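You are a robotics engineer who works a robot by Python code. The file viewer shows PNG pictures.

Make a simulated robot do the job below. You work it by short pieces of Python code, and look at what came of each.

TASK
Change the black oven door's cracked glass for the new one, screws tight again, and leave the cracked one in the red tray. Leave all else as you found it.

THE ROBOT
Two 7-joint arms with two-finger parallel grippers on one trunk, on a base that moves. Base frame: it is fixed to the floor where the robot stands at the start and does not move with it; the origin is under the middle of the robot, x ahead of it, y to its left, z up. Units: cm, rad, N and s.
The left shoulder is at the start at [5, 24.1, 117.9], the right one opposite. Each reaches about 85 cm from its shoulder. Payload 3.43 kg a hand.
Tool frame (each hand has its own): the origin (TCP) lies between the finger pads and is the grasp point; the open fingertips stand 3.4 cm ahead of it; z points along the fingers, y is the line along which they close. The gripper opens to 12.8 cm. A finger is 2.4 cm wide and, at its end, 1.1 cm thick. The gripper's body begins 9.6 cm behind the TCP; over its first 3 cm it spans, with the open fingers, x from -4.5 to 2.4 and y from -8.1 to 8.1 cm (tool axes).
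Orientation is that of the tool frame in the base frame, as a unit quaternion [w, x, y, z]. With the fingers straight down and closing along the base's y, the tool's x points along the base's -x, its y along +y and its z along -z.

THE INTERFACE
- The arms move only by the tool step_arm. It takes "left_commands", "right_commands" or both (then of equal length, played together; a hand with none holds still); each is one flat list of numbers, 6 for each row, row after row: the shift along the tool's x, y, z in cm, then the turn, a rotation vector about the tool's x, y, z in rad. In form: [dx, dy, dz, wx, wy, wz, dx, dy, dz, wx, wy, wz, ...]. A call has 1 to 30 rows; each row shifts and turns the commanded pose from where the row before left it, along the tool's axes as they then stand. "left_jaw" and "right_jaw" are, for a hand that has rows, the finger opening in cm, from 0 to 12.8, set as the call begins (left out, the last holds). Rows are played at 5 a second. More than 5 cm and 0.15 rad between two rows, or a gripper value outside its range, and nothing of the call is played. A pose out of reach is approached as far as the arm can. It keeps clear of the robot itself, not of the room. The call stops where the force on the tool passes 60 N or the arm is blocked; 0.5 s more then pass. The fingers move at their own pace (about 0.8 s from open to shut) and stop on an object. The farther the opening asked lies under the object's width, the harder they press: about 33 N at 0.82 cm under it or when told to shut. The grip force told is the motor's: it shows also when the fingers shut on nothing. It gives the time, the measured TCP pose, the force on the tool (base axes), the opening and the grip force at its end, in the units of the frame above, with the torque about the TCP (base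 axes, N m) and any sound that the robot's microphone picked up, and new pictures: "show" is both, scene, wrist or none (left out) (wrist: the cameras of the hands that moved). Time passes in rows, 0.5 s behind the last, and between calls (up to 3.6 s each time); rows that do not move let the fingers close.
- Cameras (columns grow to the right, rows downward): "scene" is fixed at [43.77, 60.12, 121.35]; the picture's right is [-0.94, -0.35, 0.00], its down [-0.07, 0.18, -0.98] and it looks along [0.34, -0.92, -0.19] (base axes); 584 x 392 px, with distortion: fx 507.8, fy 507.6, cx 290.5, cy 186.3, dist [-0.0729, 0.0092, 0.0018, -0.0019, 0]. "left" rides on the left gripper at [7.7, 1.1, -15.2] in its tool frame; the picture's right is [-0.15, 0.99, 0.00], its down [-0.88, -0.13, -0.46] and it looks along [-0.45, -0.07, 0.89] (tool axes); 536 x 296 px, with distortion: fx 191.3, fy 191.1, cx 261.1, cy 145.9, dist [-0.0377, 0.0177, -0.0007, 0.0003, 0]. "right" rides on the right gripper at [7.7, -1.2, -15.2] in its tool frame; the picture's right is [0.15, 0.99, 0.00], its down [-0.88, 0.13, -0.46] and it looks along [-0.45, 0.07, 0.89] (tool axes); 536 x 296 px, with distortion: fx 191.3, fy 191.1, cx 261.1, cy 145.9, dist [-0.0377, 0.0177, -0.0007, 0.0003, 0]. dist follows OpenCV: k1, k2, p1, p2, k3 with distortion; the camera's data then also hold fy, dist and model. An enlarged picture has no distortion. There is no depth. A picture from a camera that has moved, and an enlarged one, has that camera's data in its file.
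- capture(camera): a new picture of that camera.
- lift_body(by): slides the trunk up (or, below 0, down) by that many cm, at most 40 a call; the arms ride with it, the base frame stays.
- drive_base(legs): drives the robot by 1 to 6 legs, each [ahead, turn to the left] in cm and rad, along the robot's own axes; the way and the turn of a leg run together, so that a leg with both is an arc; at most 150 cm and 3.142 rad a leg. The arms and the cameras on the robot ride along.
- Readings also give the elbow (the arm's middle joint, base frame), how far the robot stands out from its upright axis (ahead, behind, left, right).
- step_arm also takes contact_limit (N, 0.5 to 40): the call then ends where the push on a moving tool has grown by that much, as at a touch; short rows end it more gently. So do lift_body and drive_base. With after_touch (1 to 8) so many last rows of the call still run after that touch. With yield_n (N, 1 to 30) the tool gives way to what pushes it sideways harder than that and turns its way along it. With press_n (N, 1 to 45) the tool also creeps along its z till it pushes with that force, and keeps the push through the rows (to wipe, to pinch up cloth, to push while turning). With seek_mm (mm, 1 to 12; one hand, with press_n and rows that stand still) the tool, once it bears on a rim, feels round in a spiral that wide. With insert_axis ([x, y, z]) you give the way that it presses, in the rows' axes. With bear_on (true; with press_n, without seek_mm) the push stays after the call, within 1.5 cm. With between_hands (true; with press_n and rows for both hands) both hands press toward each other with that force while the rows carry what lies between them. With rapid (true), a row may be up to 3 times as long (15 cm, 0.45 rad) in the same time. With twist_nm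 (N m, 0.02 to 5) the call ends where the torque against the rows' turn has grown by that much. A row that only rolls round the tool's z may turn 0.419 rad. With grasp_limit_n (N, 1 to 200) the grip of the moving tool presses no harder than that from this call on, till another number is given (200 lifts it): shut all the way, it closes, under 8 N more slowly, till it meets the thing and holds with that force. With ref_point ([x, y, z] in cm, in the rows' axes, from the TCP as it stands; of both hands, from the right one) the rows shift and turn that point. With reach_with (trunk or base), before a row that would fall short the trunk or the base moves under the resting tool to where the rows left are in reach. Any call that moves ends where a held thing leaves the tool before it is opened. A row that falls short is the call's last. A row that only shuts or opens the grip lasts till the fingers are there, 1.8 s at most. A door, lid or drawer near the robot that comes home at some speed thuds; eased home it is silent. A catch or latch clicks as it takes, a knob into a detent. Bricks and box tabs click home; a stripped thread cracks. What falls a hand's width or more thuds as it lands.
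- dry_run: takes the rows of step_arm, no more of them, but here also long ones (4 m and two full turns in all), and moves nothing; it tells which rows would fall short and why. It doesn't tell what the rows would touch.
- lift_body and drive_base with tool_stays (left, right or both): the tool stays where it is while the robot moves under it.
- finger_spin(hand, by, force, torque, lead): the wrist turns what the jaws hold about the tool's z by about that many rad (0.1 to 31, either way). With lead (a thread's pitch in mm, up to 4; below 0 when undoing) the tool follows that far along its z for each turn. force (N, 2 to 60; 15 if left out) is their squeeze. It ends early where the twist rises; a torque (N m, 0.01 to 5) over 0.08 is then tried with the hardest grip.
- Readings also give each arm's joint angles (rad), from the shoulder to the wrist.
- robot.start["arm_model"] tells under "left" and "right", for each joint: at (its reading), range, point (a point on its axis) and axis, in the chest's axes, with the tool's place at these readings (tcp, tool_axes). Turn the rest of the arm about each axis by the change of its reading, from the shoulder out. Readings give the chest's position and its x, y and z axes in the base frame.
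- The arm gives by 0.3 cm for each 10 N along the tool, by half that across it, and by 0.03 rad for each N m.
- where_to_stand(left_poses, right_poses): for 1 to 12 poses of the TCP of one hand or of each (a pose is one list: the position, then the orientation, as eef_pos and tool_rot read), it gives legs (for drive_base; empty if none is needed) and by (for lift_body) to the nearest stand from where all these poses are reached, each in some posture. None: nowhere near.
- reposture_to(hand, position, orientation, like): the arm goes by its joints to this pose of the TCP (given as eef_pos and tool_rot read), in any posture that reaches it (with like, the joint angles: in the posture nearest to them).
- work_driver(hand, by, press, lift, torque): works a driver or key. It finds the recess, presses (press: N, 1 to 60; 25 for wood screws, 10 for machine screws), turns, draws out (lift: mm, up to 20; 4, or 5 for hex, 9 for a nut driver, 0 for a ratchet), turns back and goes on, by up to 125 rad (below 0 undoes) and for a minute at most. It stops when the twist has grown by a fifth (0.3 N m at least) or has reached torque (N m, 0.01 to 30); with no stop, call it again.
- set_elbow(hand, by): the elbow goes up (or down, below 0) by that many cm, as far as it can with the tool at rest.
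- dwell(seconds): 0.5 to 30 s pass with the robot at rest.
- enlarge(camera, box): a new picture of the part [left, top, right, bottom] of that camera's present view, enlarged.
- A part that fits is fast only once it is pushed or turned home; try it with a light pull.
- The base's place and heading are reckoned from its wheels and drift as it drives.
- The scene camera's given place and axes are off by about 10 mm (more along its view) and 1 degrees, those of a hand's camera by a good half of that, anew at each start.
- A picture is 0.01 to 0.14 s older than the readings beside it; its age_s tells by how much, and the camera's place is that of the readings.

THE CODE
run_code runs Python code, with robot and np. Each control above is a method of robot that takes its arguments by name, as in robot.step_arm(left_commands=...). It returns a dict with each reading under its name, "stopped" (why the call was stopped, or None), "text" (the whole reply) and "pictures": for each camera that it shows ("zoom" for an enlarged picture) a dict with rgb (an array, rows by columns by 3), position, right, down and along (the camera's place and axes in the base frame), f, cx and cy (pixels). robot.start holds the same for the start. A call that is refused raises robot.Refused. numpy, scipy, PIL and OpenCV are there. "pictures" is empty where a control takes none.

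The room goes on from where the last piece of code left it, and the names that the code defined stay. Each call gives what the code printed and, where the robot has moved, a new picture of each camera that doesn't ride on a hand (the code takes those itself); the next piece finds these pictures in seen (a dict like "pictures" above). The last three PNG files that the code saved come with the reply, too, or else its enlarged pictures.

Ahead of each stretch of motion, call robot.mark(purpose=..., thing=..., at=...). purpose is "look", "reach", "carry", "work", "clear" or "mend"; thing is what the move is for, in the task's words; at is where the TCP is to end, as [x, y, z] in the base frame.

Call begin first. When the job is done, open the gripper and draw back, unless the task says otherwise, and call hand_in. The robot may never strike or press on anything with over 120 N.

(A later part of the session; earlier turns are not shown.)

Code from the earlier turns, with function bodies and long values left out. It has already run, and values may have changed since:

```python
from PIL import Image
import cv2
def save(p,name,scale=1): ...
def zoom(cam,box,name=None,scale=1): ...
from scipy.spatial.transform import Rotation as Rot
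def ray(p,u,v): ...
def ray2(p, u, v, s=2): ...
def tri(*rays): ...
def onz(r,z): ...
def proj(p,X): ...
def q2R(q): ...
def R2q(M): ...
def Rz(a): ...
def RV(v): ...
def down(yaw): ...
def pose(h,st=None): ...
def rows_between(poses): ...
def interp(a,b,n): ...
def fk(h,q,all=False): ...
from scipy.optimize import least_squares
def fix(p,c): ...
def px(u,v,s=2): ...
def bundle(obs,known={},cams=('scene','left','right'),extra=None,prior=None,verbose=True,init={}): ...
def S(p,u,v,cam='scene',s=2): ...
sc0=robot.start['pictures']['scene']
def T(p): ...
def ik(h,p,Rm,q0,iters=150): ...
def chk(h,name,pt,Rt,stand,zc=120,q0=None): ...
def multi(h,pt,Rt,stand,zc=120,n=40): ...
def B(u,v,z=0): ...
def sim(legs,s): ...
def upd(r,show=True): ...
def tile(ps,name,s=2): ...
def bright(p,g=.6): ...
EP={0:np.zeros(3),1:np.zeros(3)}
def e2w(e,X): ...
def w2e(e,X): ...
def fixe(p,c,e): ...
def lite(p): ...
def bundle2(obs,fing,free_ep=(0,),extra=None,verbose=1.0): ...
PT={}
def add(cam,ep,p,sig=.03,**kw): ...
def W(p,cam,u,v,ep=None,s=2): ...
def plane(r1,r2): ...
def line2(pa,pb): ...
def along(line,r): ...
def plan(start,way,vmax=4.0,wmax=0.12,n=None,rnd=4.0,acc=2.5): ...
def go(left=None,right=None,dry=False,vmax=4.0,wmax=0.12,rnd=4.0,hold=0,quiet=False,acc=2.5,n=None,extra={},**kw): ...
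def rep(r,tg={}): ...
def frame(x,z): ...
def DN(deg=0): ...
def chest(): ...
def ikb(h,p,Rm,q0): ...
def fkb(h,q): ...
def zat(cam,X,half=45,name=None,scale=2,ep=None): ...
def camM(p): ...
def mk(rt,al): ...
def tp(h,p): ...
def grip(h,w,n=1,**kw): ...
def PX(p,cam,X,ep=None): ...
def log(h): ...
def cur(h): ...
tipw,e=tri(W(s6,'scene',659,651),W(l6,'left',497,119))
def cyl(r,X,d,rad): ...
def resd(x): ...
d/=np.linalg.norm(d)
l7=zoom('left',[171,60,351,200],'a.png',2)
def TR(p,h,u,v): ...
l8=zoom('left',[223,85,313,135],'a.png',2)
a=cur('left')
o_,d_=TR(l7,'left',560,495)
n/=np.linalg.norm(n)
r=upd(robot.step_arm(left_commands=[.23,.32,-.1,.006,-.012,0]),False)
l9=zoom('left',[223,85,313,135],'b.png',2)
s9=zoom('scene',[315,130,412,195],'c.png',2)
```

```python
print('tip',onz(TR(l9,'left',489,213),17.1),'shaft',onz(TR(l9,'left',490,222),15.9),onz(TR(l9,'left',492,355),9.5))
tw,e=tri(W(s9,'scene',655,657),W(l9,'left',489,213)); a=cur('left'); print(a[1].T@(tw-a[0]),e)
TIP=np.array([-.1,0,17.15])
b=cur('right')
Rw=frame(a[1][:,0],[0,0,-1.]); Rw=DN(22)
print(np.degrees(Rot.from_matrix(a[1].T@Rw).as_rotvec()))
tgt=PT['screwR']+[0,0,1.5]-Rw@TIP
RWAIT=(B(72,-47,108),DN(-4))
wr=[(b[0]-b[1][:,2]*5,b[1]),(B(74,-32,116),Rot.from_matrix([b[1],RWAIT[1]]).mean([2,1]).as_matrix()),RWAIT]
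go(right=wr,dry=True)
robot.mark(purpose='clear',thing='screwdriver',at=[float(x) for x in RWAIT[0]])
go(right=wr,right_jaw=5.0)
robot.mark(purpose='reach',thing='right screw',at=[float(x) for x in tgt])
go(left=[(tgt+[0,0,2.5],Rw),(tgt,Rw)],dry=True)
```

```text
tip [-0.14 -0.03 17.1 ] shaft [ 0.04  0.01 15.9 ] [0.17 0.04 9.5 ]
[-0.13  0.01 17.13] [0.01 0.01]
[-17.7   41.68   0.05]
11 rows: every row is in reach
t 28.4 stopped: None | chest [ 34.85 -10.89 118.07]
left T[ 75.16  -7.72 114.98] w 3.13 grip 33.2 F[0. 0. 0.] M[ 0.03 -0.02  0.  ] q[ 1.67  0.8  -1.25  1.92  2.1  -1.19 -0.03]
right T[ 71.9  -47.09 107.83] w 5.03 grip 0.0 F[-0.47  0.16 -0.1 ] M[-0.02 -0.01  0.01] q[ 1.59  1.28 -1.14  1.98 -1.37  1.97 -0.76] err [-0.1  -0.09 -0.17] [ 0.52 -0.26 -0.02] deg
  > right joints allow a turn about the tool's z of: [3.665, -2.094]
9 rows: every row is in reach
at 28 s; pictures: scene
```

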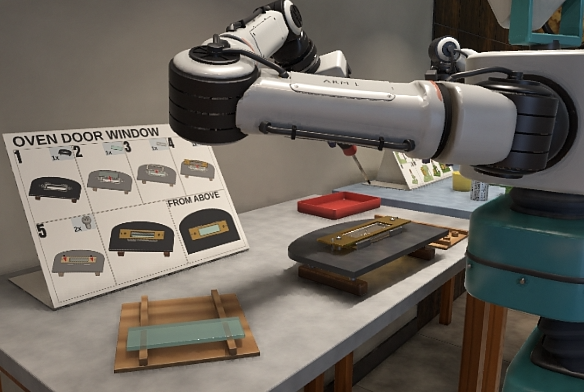

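```python
go(left=[(tgt+[0,0,2.5],Rw),(tgt,Rw)],hold=1)
log('left')
la=zat('left',PT['screwR']+[0,0,.5],45,'a.png')
sa=zat('scene',PT['screwR']+[0,0,1],40,'b.png')
```

```text
t 30.6 stopped: None | chest [ 34.74 -11.01 117.91]
left T[ 71.03 -22.41 114.7 ] w 3.13 grip 33.2 F[ 0.    0.63 -0.9 ] M[0.03 0.01 0.01] q[ 2.1  -0.14 -1.51  1.27  2.08 -1.7   0.27] err [0.14 0.07 0.04] [-0.1   0.05 -0.35] deg
right T[ 71.87 -46.99 107.8 ] w 5.03 grip 0.1 F[-0.6  -0.09 -0.7 ] M[-0.01 -0.03  0.01] q[ 1.66  1.28 -1.21  1.97 -1.36  1.96 -0.76]
  > left joints allow a turn about the tool's z of: [3.316, -3.142]
left read [ 71.03 -22.41 114.7 ] cam-read [-0.04  0.09  0.13] [-0.1  -0.07  0.08] fk-read [-0.05 -0.14 -0.03] [0.03 0.01 0.05]
at 31 s; pictures: scene, a.png, b.png
```

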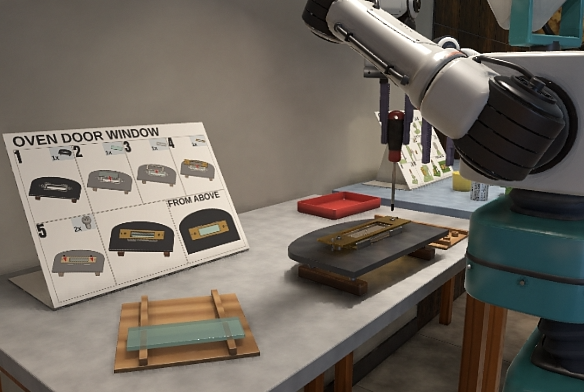

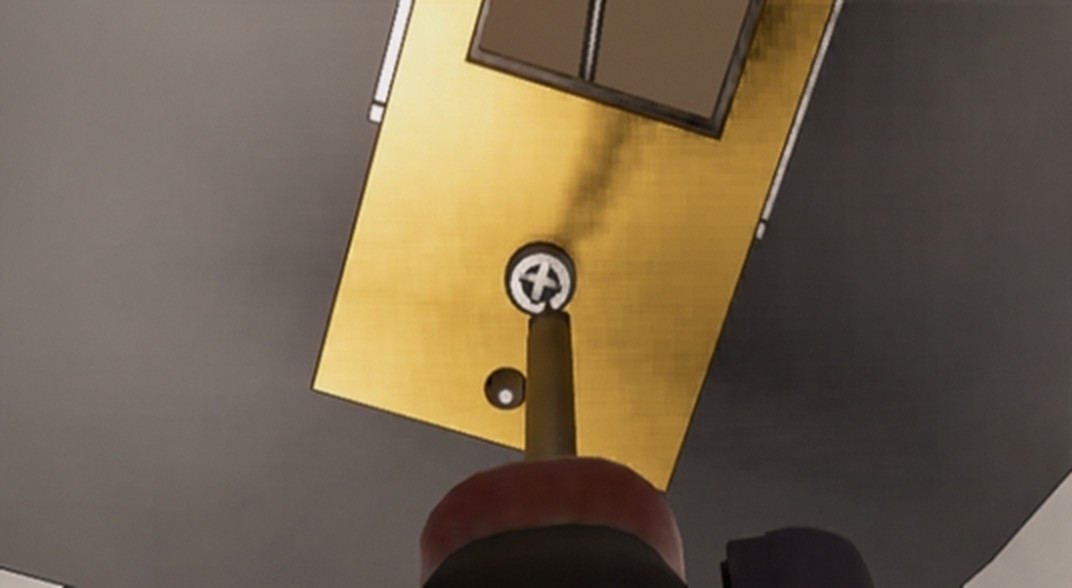

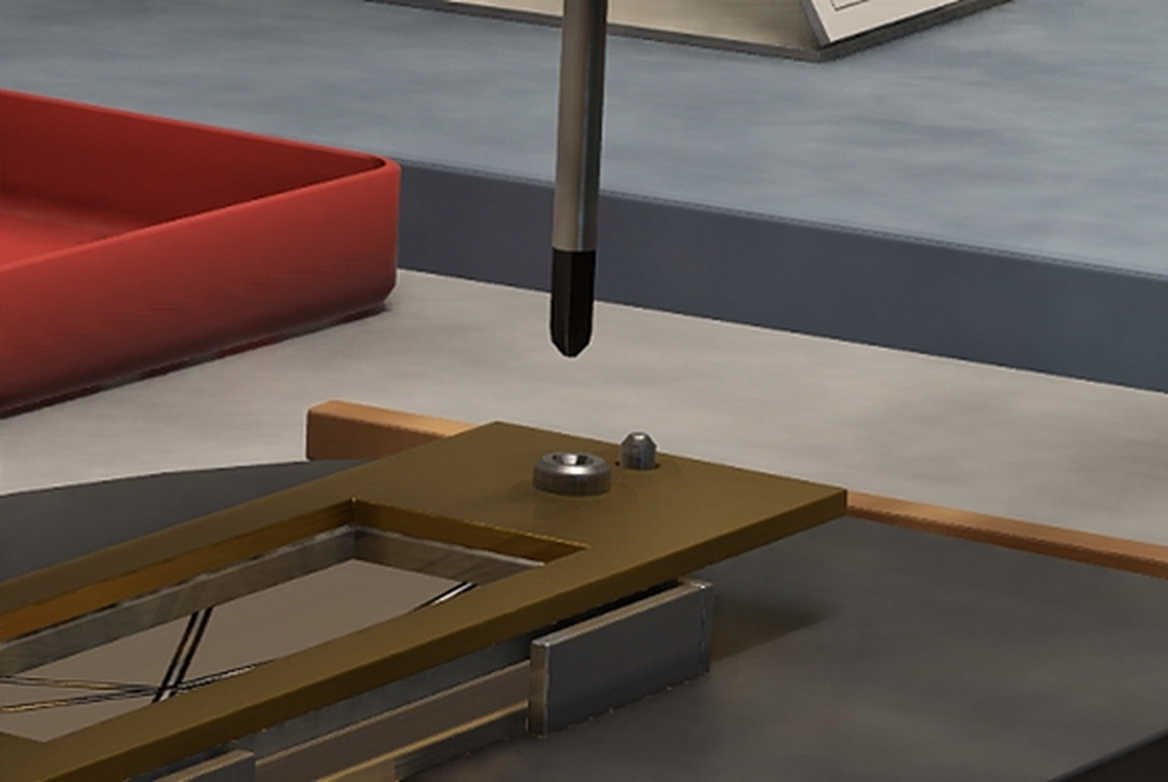

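```python
hd,e1=tri(W(la,'left',540,281),W(sa,'scene',572,459)); tw,e2=tri(W(la,'left',549,313),W(sa,'scene',570,357))
print(T(hd),e1,T(tw),e2,'head-tip',T(hd-tw))
a=cur('left'); print(a[1].T@(tw-a[0]))
add('left',1,la,sig=.08,screwR=(540,281),pinR=(505,396),plNR=(313,388),winNR=(466,61),winFR=(720,140))
```

```text
[ 70.9  -22.49  96.07] [0. 0.] [ 71.04 -22.57  97.52] [0. 0.] head-tip [-0.15  0.07 -1.45]
[-0.16 -0.03 17.24]
at 31 s; pictures: none, as the robot has not moved
```

```python
def shift(h,dw,n=1,hold=0,rot=None,**kw):
    Rm=cur(h)[1]; v=Rm.T@np.array(dw,float)/n; w=np.zeros(3) if rot is None else Rm.T@np.array(rot,float)/n
    r=upd(robot.step_arm(**{h+'_commands':[float(x) for x in list(v)+list(w)]*n+[0.]*6*hold},**kw),False); rep(r); return r
TIP=np.array([-.15,-.02,17.2])
shift('left',hd-tw+[0,0,.6])
robot.mark(purpose='work',thing='right screw',at=[float(x) for x in hd+[0,0,17.2]])
r=upd(robot.work_driver(hand='left',by=-31.4,press=10,lift=4),False); rep(r); print([k for k in r if k not in robot.start])
la=zat('left',PT['screwR']+[0,0,.5],45,'a.png')
sa=zat('scene',PT['screwR']+[0,0,1],40,'b.png')
```

```text
t 31.2 stopped: None | chest [ 34.76 -11.01 117.9 ]
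left T[ 70.82 -22.44 113.85] w 3.13 grip 32.5 F[ 0.07  0.44 -1.2 ] M[ 0.01 -0.04  0.03] q[ 2.09 -0.13 -1.52  1.29  2.07 -1.68  0.28]
right T[ 71.89 -46.99 107.8 ] w 5.03 grip 0.0 F[-0.41 -0.34  0.1 ] M[-0.03  0.01  0.01] q[ 1.66  1.28 -1.21  1.97 -1.36  1.96 -0.76]
  > left joints allow a turn about the tool's z of: [3.316, -3.142]
t 86.3 stopped: None | chest [ 34.62 -10.98 118.03]
left T[ 70.93 -22.61 113.49] w 3.13 grip 32.4 F[-0.1  -0.35 -0.9 ] M[ 0.03 -0.02  0.02] q[ 2.23 -0.14 -1.71  1.3   2.27 -1.54  2.44]
right T[ 71.89 -46.97 107.83] w 5.03 grip 0.1 F[0.7  0.12 0.8 ] M[-0.04  0.03 -0.01] q[ 1.65  1.28 -1.21  1.98 -1.36  1.96 -0.76]
  > turned: -12.322
['turned']
at 86 s; pictures: scene, a.png, b.png
```

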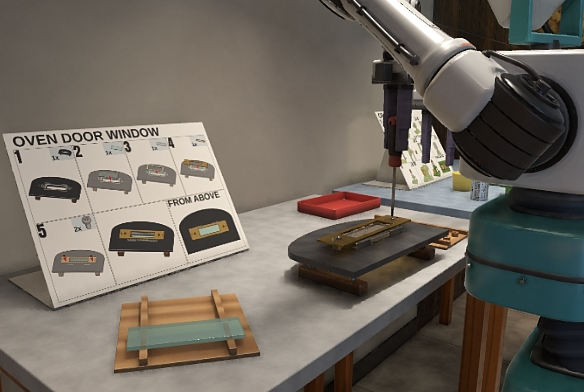

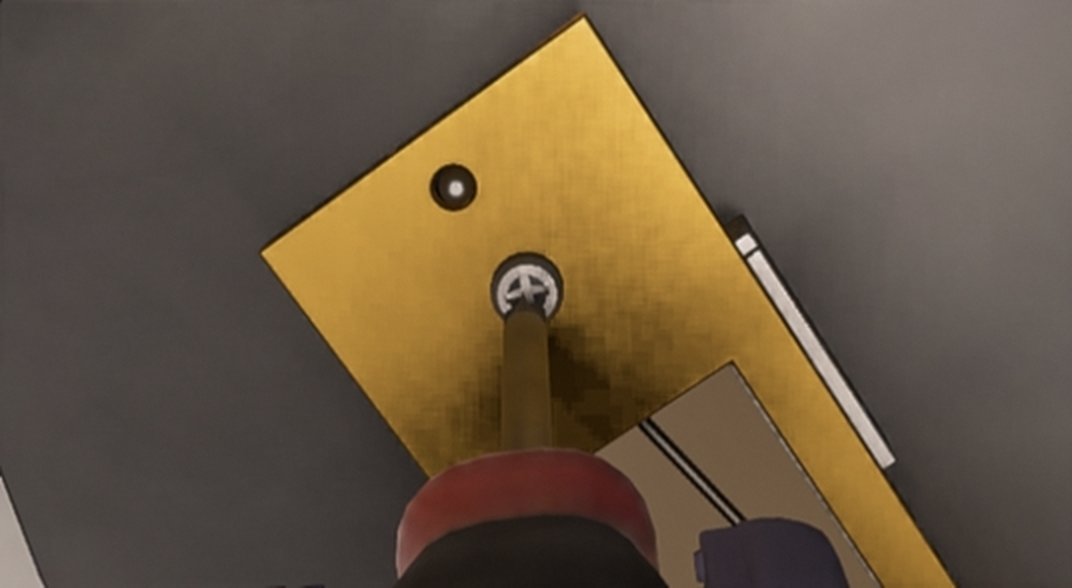

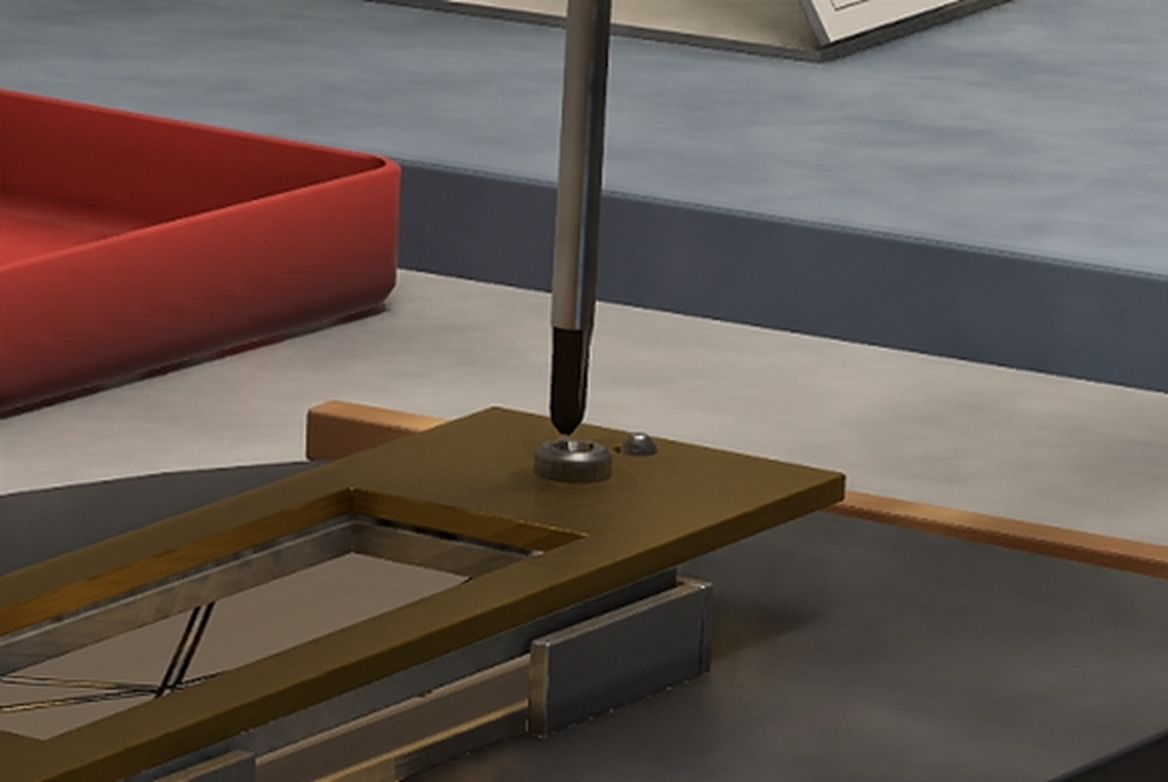

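```python
import time; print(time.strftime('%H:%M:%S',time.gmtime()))
a=cur('left'); print('lean',np.degrees(T(a[1][:,2])))
r=upd(robot.work_driver(hand='left',by=-25,press=10,lift=4),False); rep(r)
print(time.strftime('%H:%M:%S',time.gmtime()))
la=zat('left',PT['screwR']+[0,0,.5],45,'a.png')
sa=zat('scene',PT['screwR']+[0,0,1],40,'b.png')
sb=zoom('scene',[310,205,407,270],'c.png',2)
```

```text
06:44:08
lean [  0.05  -0.13 -57.3 ]
t 131.6 stopped: None | chest [ 34.86 -11.01 117.99]
left T[ 70.87 -22.63 113.8 ] w 3.13 grip 32.3 F[ 0.41  0.34 -0.4 ] M[-0.01 -0.    0.03] q[ 2.21 -0.14 -1.67  1.29  2.23 -1.57  2.18]
right T[ 71.88 -46.98 107.82] w 5.03 grip 0.1 F[ 0.29  0.41 -0.2 ] M[-0.   -0.02 -0.01] q[ 1.65  1.28 -1.21  1.98 -1.36  1.96 -0.76]
  > turned: -19.024
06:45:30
at 132 s; pictures: scene, a.png, b.png, c.png
```

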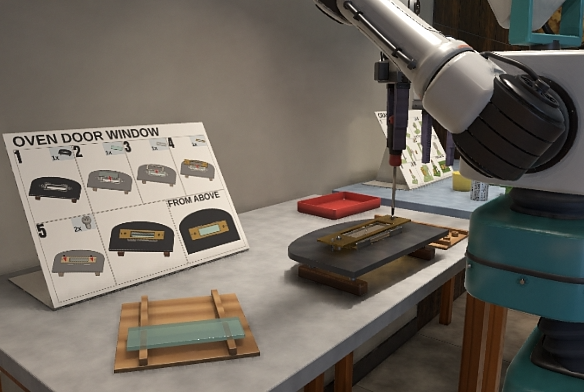

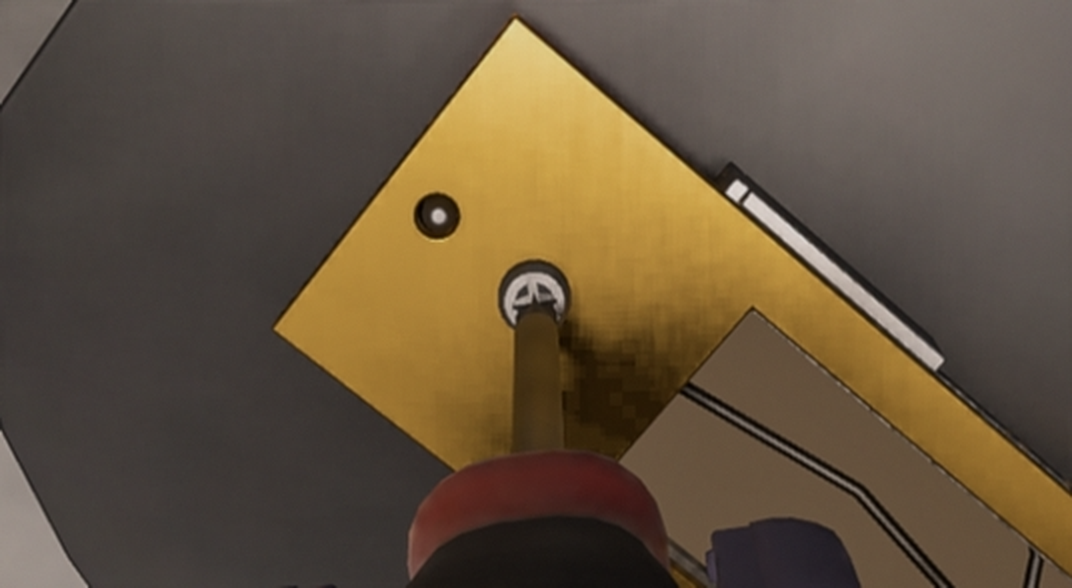

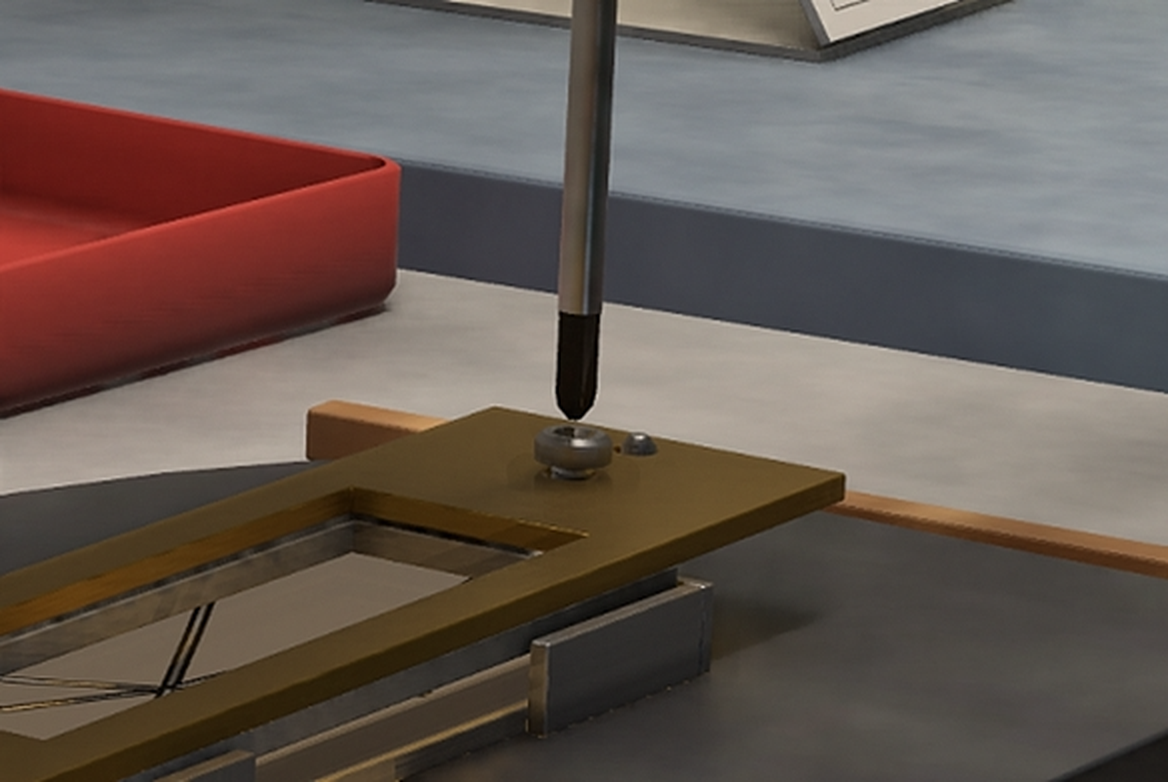

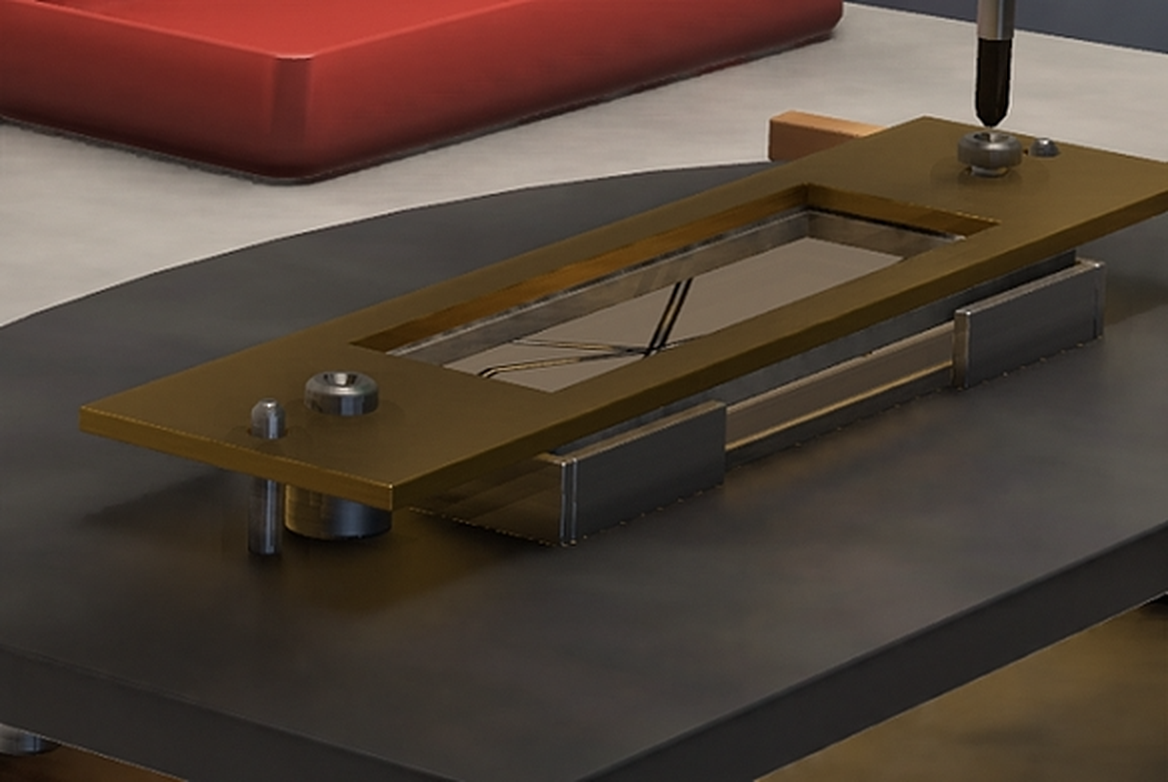

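```python
zs=zoom('scene',[72,210,102,232])
# rectify on the sheet's plane
sh=np.array([onz(W(sc0,'scene',56,306,s=1),88.2),onz(W(sc0,'scene',250,246,s=1),88.2)])
ex=sh[1]-sh[0]; wid=np.linalg.norm(ex); ex/=wid
o_,d_=W(sc0,'scene',3,134,s=1); t=((sh[0]-o_)@ex)/(d_@ex); top=o_+d_*t; ey=top-sh[0]; print(wid,np.linalg.norm(ey),T(top)); ey/=np.linalg.norm(ey); nn=np.cross(ex,ey)
o_,d_=W(zs,'scene',292,196,s=1); c=o_+d_*((sh[0]-o_)@nn)/(d_@nn)
f=fixe(zs,'scene',EP[0]); src=np.float32([proj(f,c+ex*a+ey*b) for a,b in[(-2,2),(2,2),(2,-2),(-2,-2)]])
H=cv2.getPerspectiveTransform(src,np.float32([[0,0],[800,0],[800,800],[0,800]]))
Image.fromarray(cv2.warpPerspective(zs['rgb'].astype(np.uint8),H,(800,800),flags=cv2.INTER_CUBIC)).save('a.png')
```

```text
42.95132623265575 30.402971552668816 [114.43  34.29 114.34]
at 132 s; pictures: a.png
```

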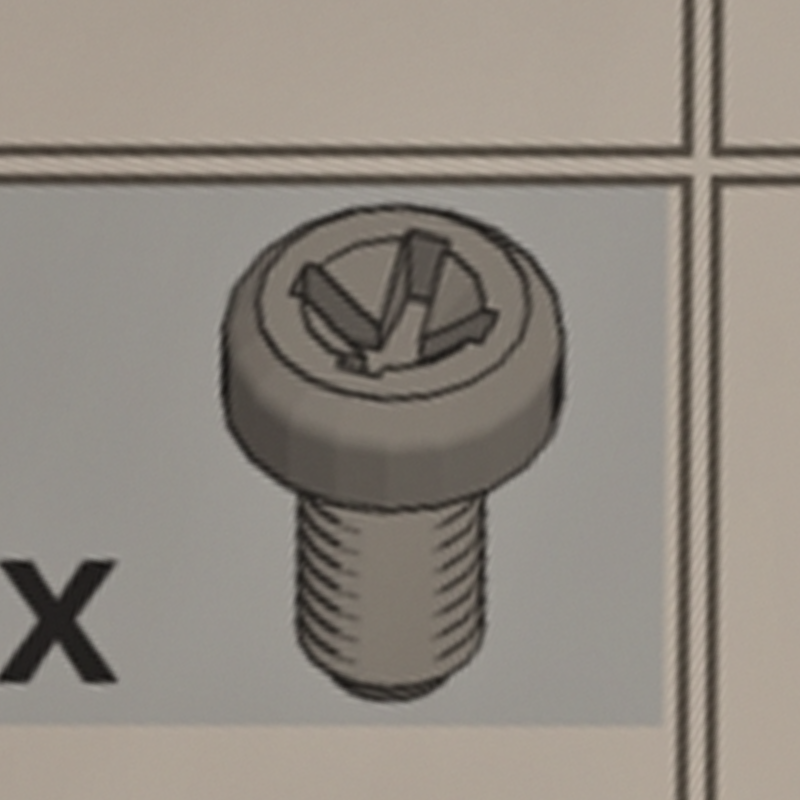

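```python
r=upd(robot.work_driver(hand='left',by=-10,press=10,lift=4),False); rep(r)
la=zat('left',PT['screwR']+[0,0,.5],45,'a.png')
sa=zat('scene',PT['screwR']+[0,0,1],40,'b.png')
```

```text
t 168.9 stopped: None | chest [ 34.8  -10.89 118.23]
left T[ 70.89 -22.66 113.41] w 3.13 grip 33.0 F[-0.38 -0.44 -0.7 ] M[0.06 0.01 0.  ] q[ 2.   -0.14 -1.44  1.31  1.96 -1.74 -0.74]
right T[ 71.89 -46.99 107.82] w 5.03 grip 0.0 F[0.44 0.25 0.8 ] M[ 0.   -0.01  0.03] q[ 1.65  1.28 -1.21  1.98 -1.36  1.96 -0.76]
  > turned: -9.983
at 169 s; pictures: scene, a.png, b.png
```

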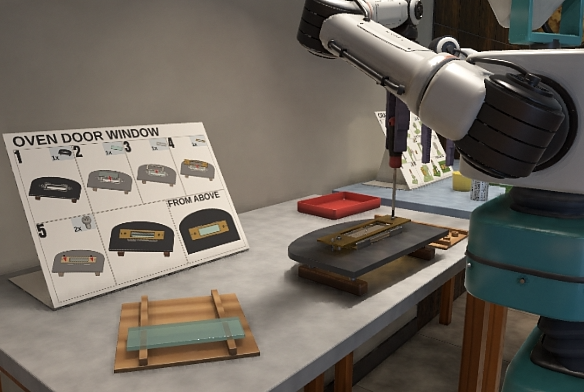

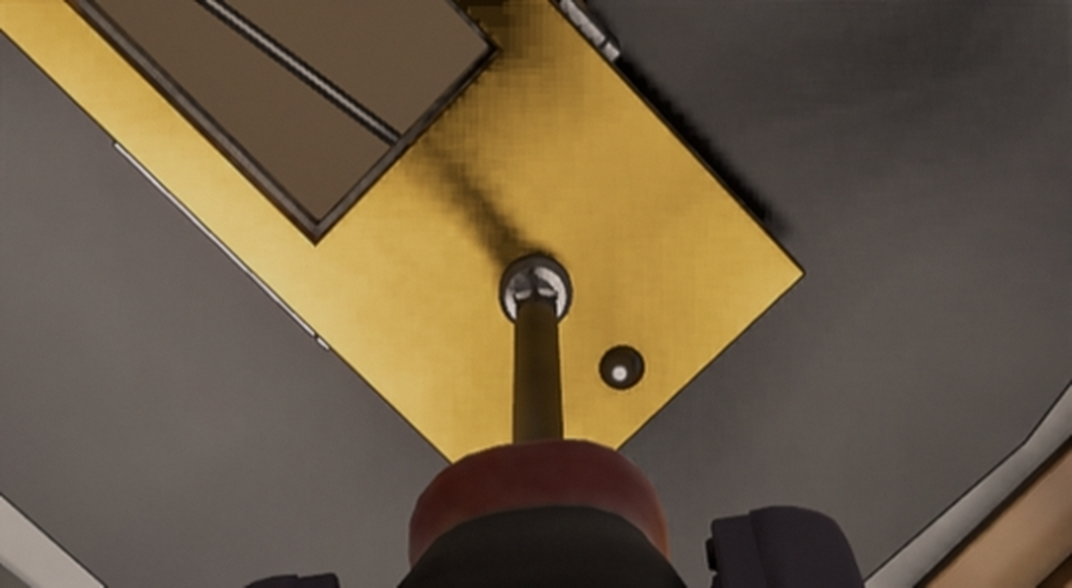

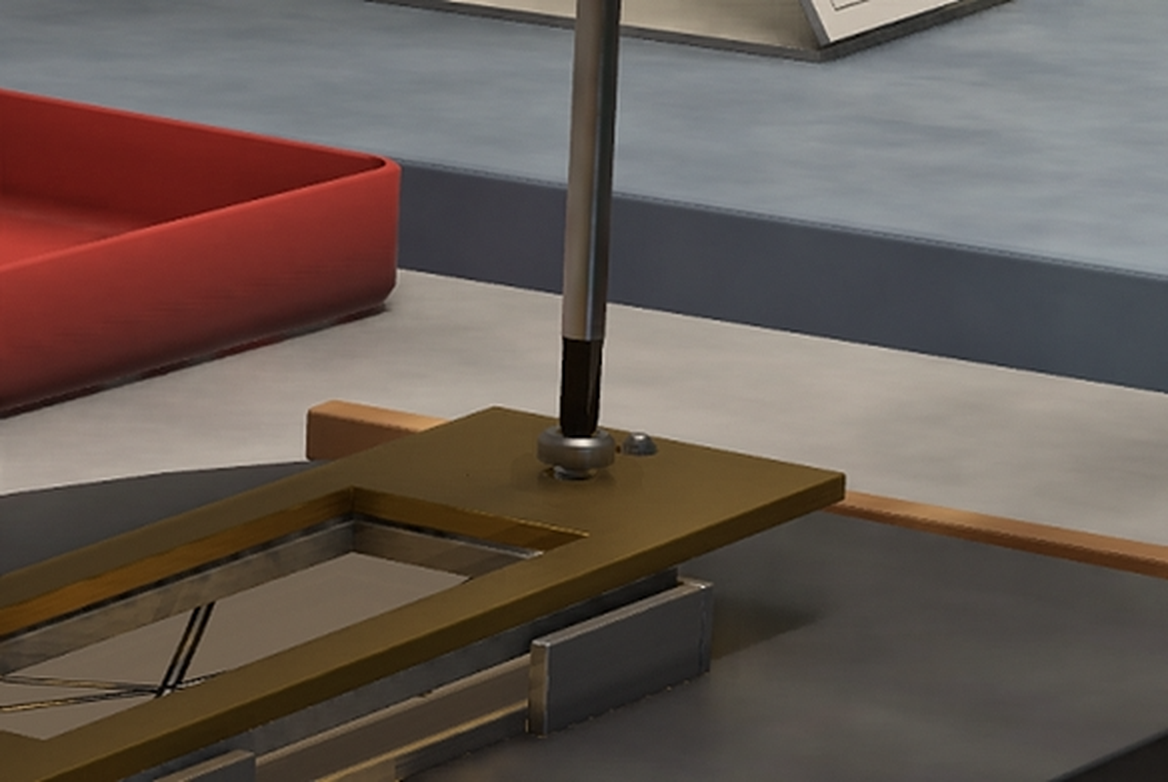

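```python
robot.mark(purpose='clear',thing='right screw',at=[float(x) for x in cur('left')[0]+[0,0,1.8]])
shift('left',[0,0,1.8],n=3)
la=zat('left',PT['screwR']+[0,0,.5],45,'a.png')
sa=zat('scene',PT['screwR']+[0,0,1],40,'b.png')
```

```text
t 170.0 stopped: None | chest [ 34.7  -11.09 118.01]
left T[ 70.62 -22.59 115.36] w 3.13 grip 32.6 F[ 1.08  0.24 -0.8 ] M[ 0.01  0.01 -0.01] q[ 2.04 -0.15 -1.41  1.27  1.98 -1.78 -0.76]
right T[ 71.88 -46.98 107.81] w 5.03 grip 0.0 F[ 0.1   0.03 -0.4 ] M[-0.03 -0.02  0.  ] q[ 1.65  1.28 -1.21  1.98 -1.36  1.96 -0.76]
  > left joints allow a turn about the tool's z of: [2.269, -4.189]
at 170 s; pictures: scene, a.png, b.png
```

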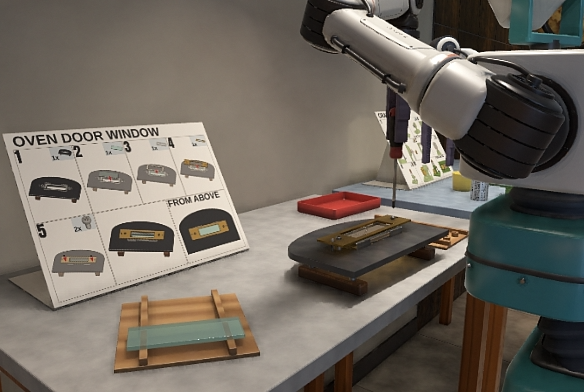

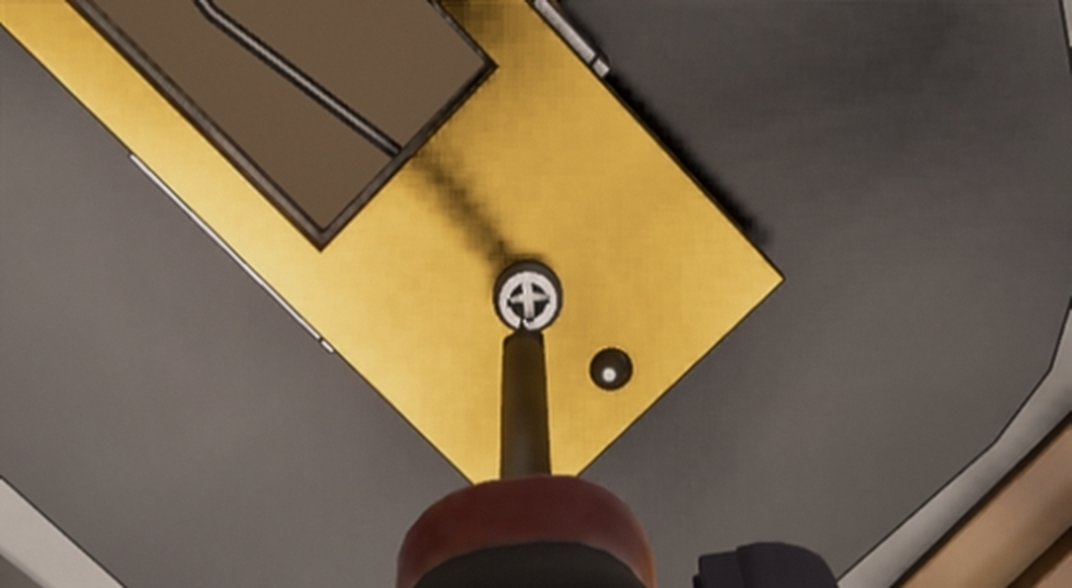

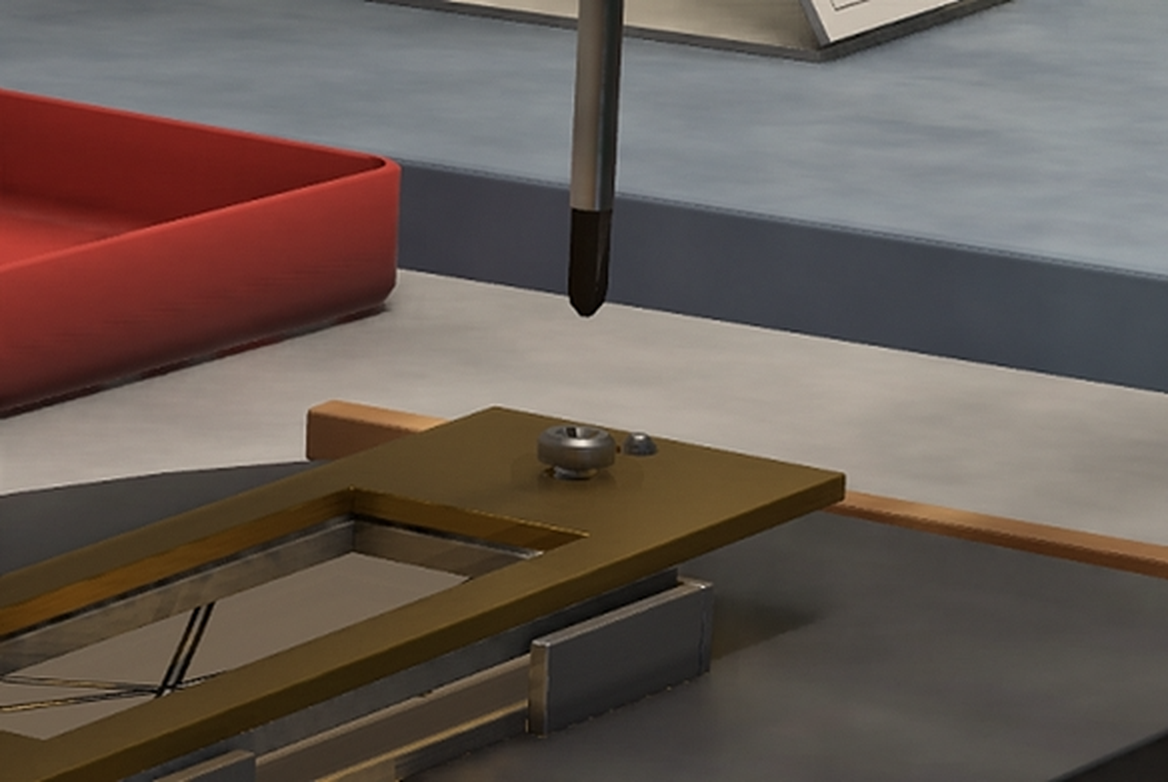

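```python
a=cur('left'); Rw=frame(a[1][:,0],[0,0,-1.])
tgt=PT['screwL']+[0,0,.9]-Rw@TIP
robot.mark(purpose='reach',thing='left screw',at=[float(x) for x in tgt])
go(left=[(tgt+B(0,-3,1.3),Rw),(tgt,Rw)],hold=1,rnd=2)
la=zat('left',PT['screwL']+[0,0,.5],45,'a.png')
sa=zat('scene',PT['screwL']+[0,0,1],40,'b.png')
```

```text
t 171.8 stopped: None | chest [ 34.71 -11.1  118.02]
left T[ 72.34  -4.11 113.99] w 3.13 grip 32.9 F[-0.21  0.98 -1.2 ] M[-0.02 -0.02 -0.02] q[ 2.02  0.43 -1.46  1.77  2.04 -1.78 -0.85] err [ 0.15  0.03 -0.14] [0.25 0.03 0.09] deg
right T[ 71.89 -46.99 107.81] w 5.03 grip 0.1 F[ 0.35  0.22 -0.3 ] M[-0.02  0.02  0.02] q[ 1.65  1.28 -1.21  1.98 -1.36  1.96 -0.76]
  > left joints allow a turn about the tool's z of: [2.094, -4.538]
at 172 s; pictures: scene, a.png, b.png
```

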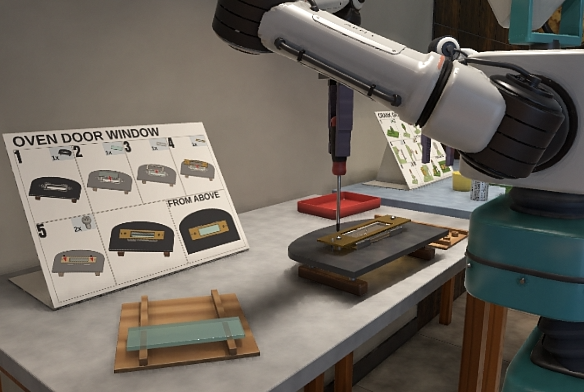

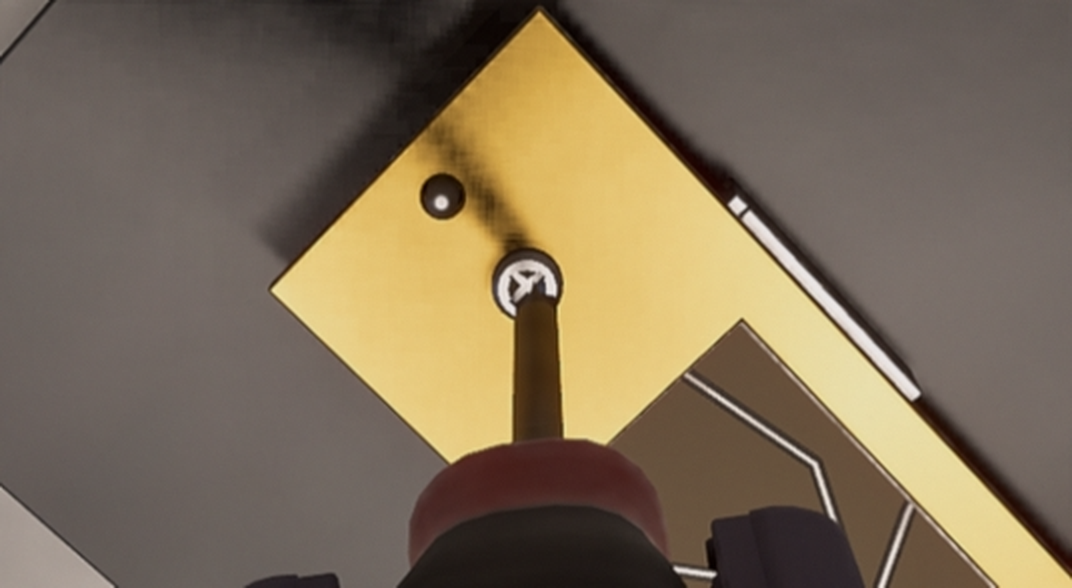

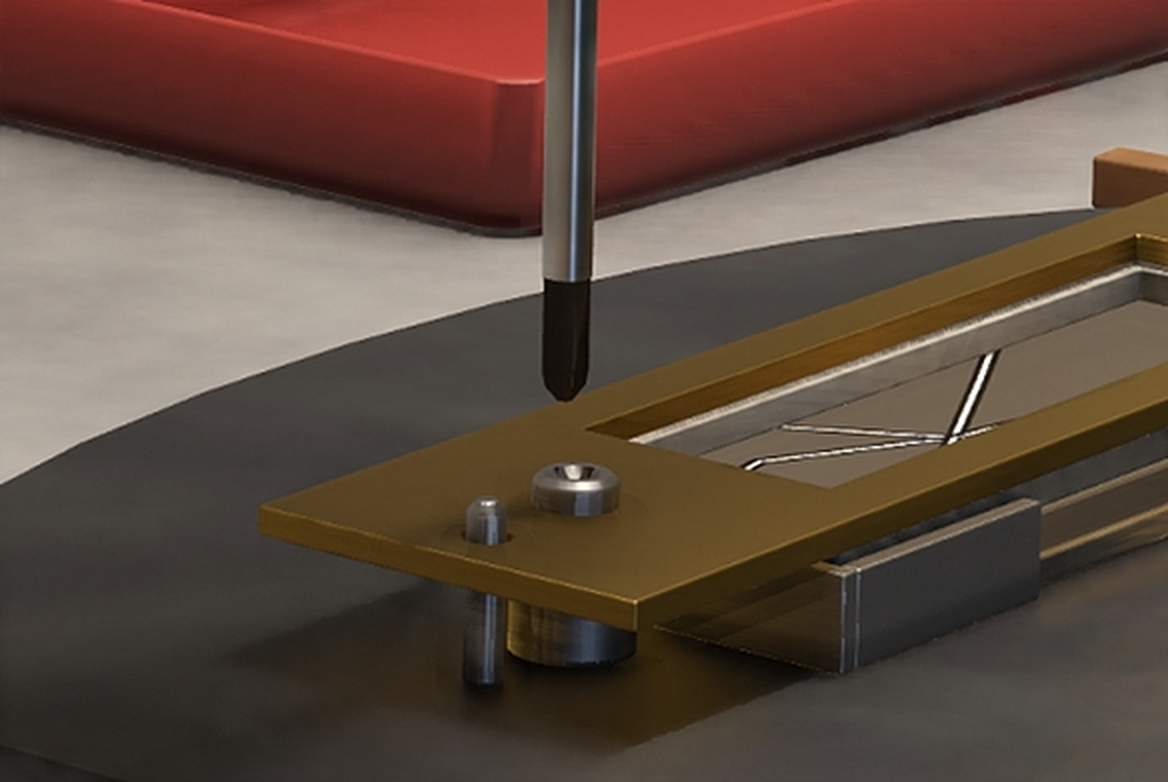

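```python
hd,e1=tri(W(la,'left',527,287),W(sa,'scene',575,471)); tw,e2=tri(W(la,'left',539,297),W(sa,'scene',565,402))
print(T(hd),e1,T(tw),e2,'head-tip',T(hd-tw))
add('left',1,la,sig=.08,screwL=(527,287),pinL=(441,202))
shift('left',hd-tw+[0,0,.55])
robot.mark(purpose='work',thing='left screw',at=[float(x) for x in hd+[0,0,17.2]])
r=upd(robot.work_driver(hand='left',by=-33,press=10,lift=4),False); rep(r); totL=r['turned']
la=zat('left',PT['screwL']+[0,0,.5],45,'a.png')
sa=zat('scene',PT['screwL']+[0,0,1],40,'b.png')
```

```text
[71.99 -4.09 96.08] [0. 0.] [72.18 -4.16 96.91] [0.03 0.03] head-tip [-0.19  0.07 -0.84]
t 172.3 stopped: None | chest [ 34.71 -11.09 118.02]
left T[ 72.13  -4.13 113.65] w 3.13 grip 32.6 F[ 0.47 -0.16  0.  ] M[0.01 0.01 0.  ] q[ 2.01  0.43 -1.46  1.78  2.03 -1.77 -0.84]
right T[ 71.88 -46.98 107.81] w 5.03 grip 0.0 F[-0.32  0.   -0.1 ] M[-0.01 -0.03  0.01] q[ 1.65  1.28 -1.21  1.98 -1.36  1.96 -0.76]
  > left joints allow a turn about the tool's z of: [2.269, -4.538]
t 231.0 stopped: None | chest [ 34.76 -11.   117.98]
left T[ 72.13  -4.24 113.57] w 3.14 grip 33.0 F[-0.35  0.1  -0.2 ] M[0.   0.   0.02] q[ 2.41  0.39 -1.94  1.77  2.33 -1.46  2.15]
right T[ 71.88 -46.98 107.82] w 5.03 grip 0.1 F[-0.06  0.19  0.  ] M[ 0.01 -0.01  0.  ] q[ 1.65  1.28 -1.21  1.97 -1.36  1.96 -0.76]
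  > turned: -6.336
at 231 s; pictures: scene, a.png, b.png
```

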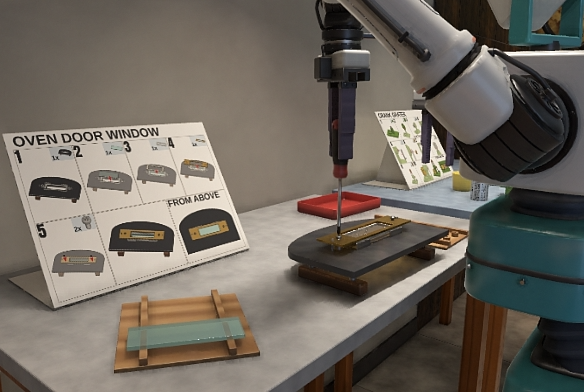

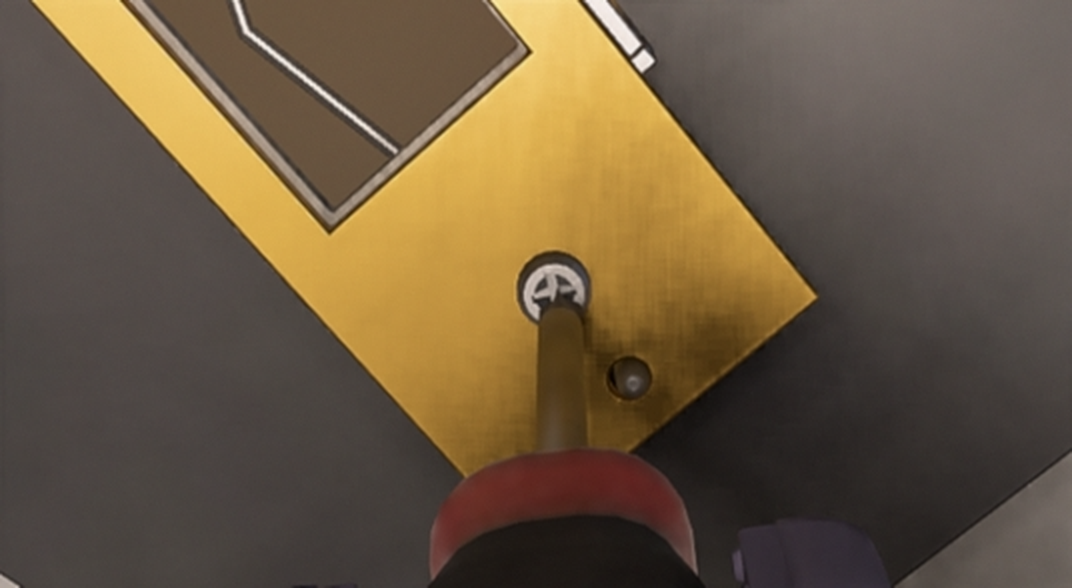

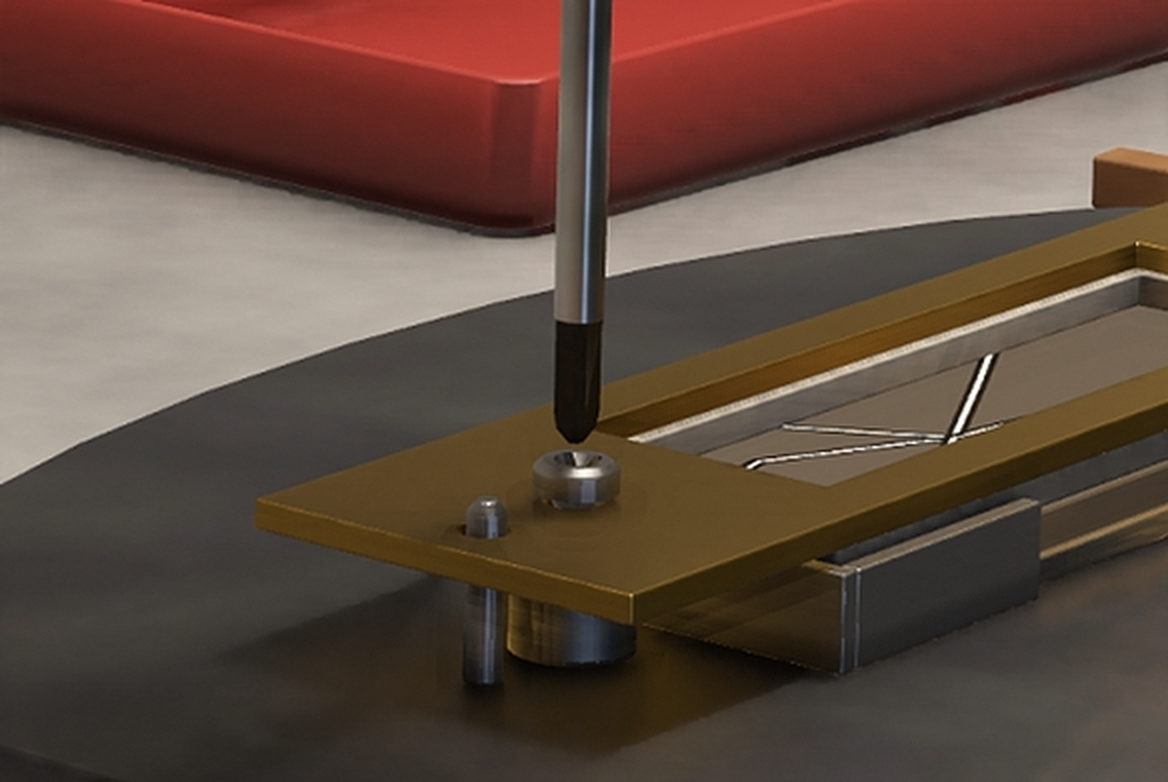

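```python
r=upd(robot.work_driver(hand='left',by=-21,press=10,lift=4),False); rep(r); totL+=r['turned']
la=zat('left',PT['screwL']+[0,0,.5],45,'a.png')
sa=zat('scene',PT['screwL']+[0,0,1],40,'b.png')
```

```text
t 283.9 stopped: None | chest [ 34.77 -10.88 117.88]
left T[ 72.06  -4.24 113.73] w 3.14 grip 33.2 F[0.29 0.73 0.  ] M[ 0.01  0.   -0.03] q[ 2.27  0.43 -1.76  1.77  2.22 -1.57  1.89]
right T[ 71.89 -46.99 107.82] w 5.03 grip 0.1 F[-0.29 -0.09 -0.3 ] M[-0.01 -0.03  0.03] q[ 1.66  1.28 -1.21  1.97 -1.36  1.96 -0.76]
  > turned: -19.059
at 284 s; pictures: scene, a.png, b.png
```

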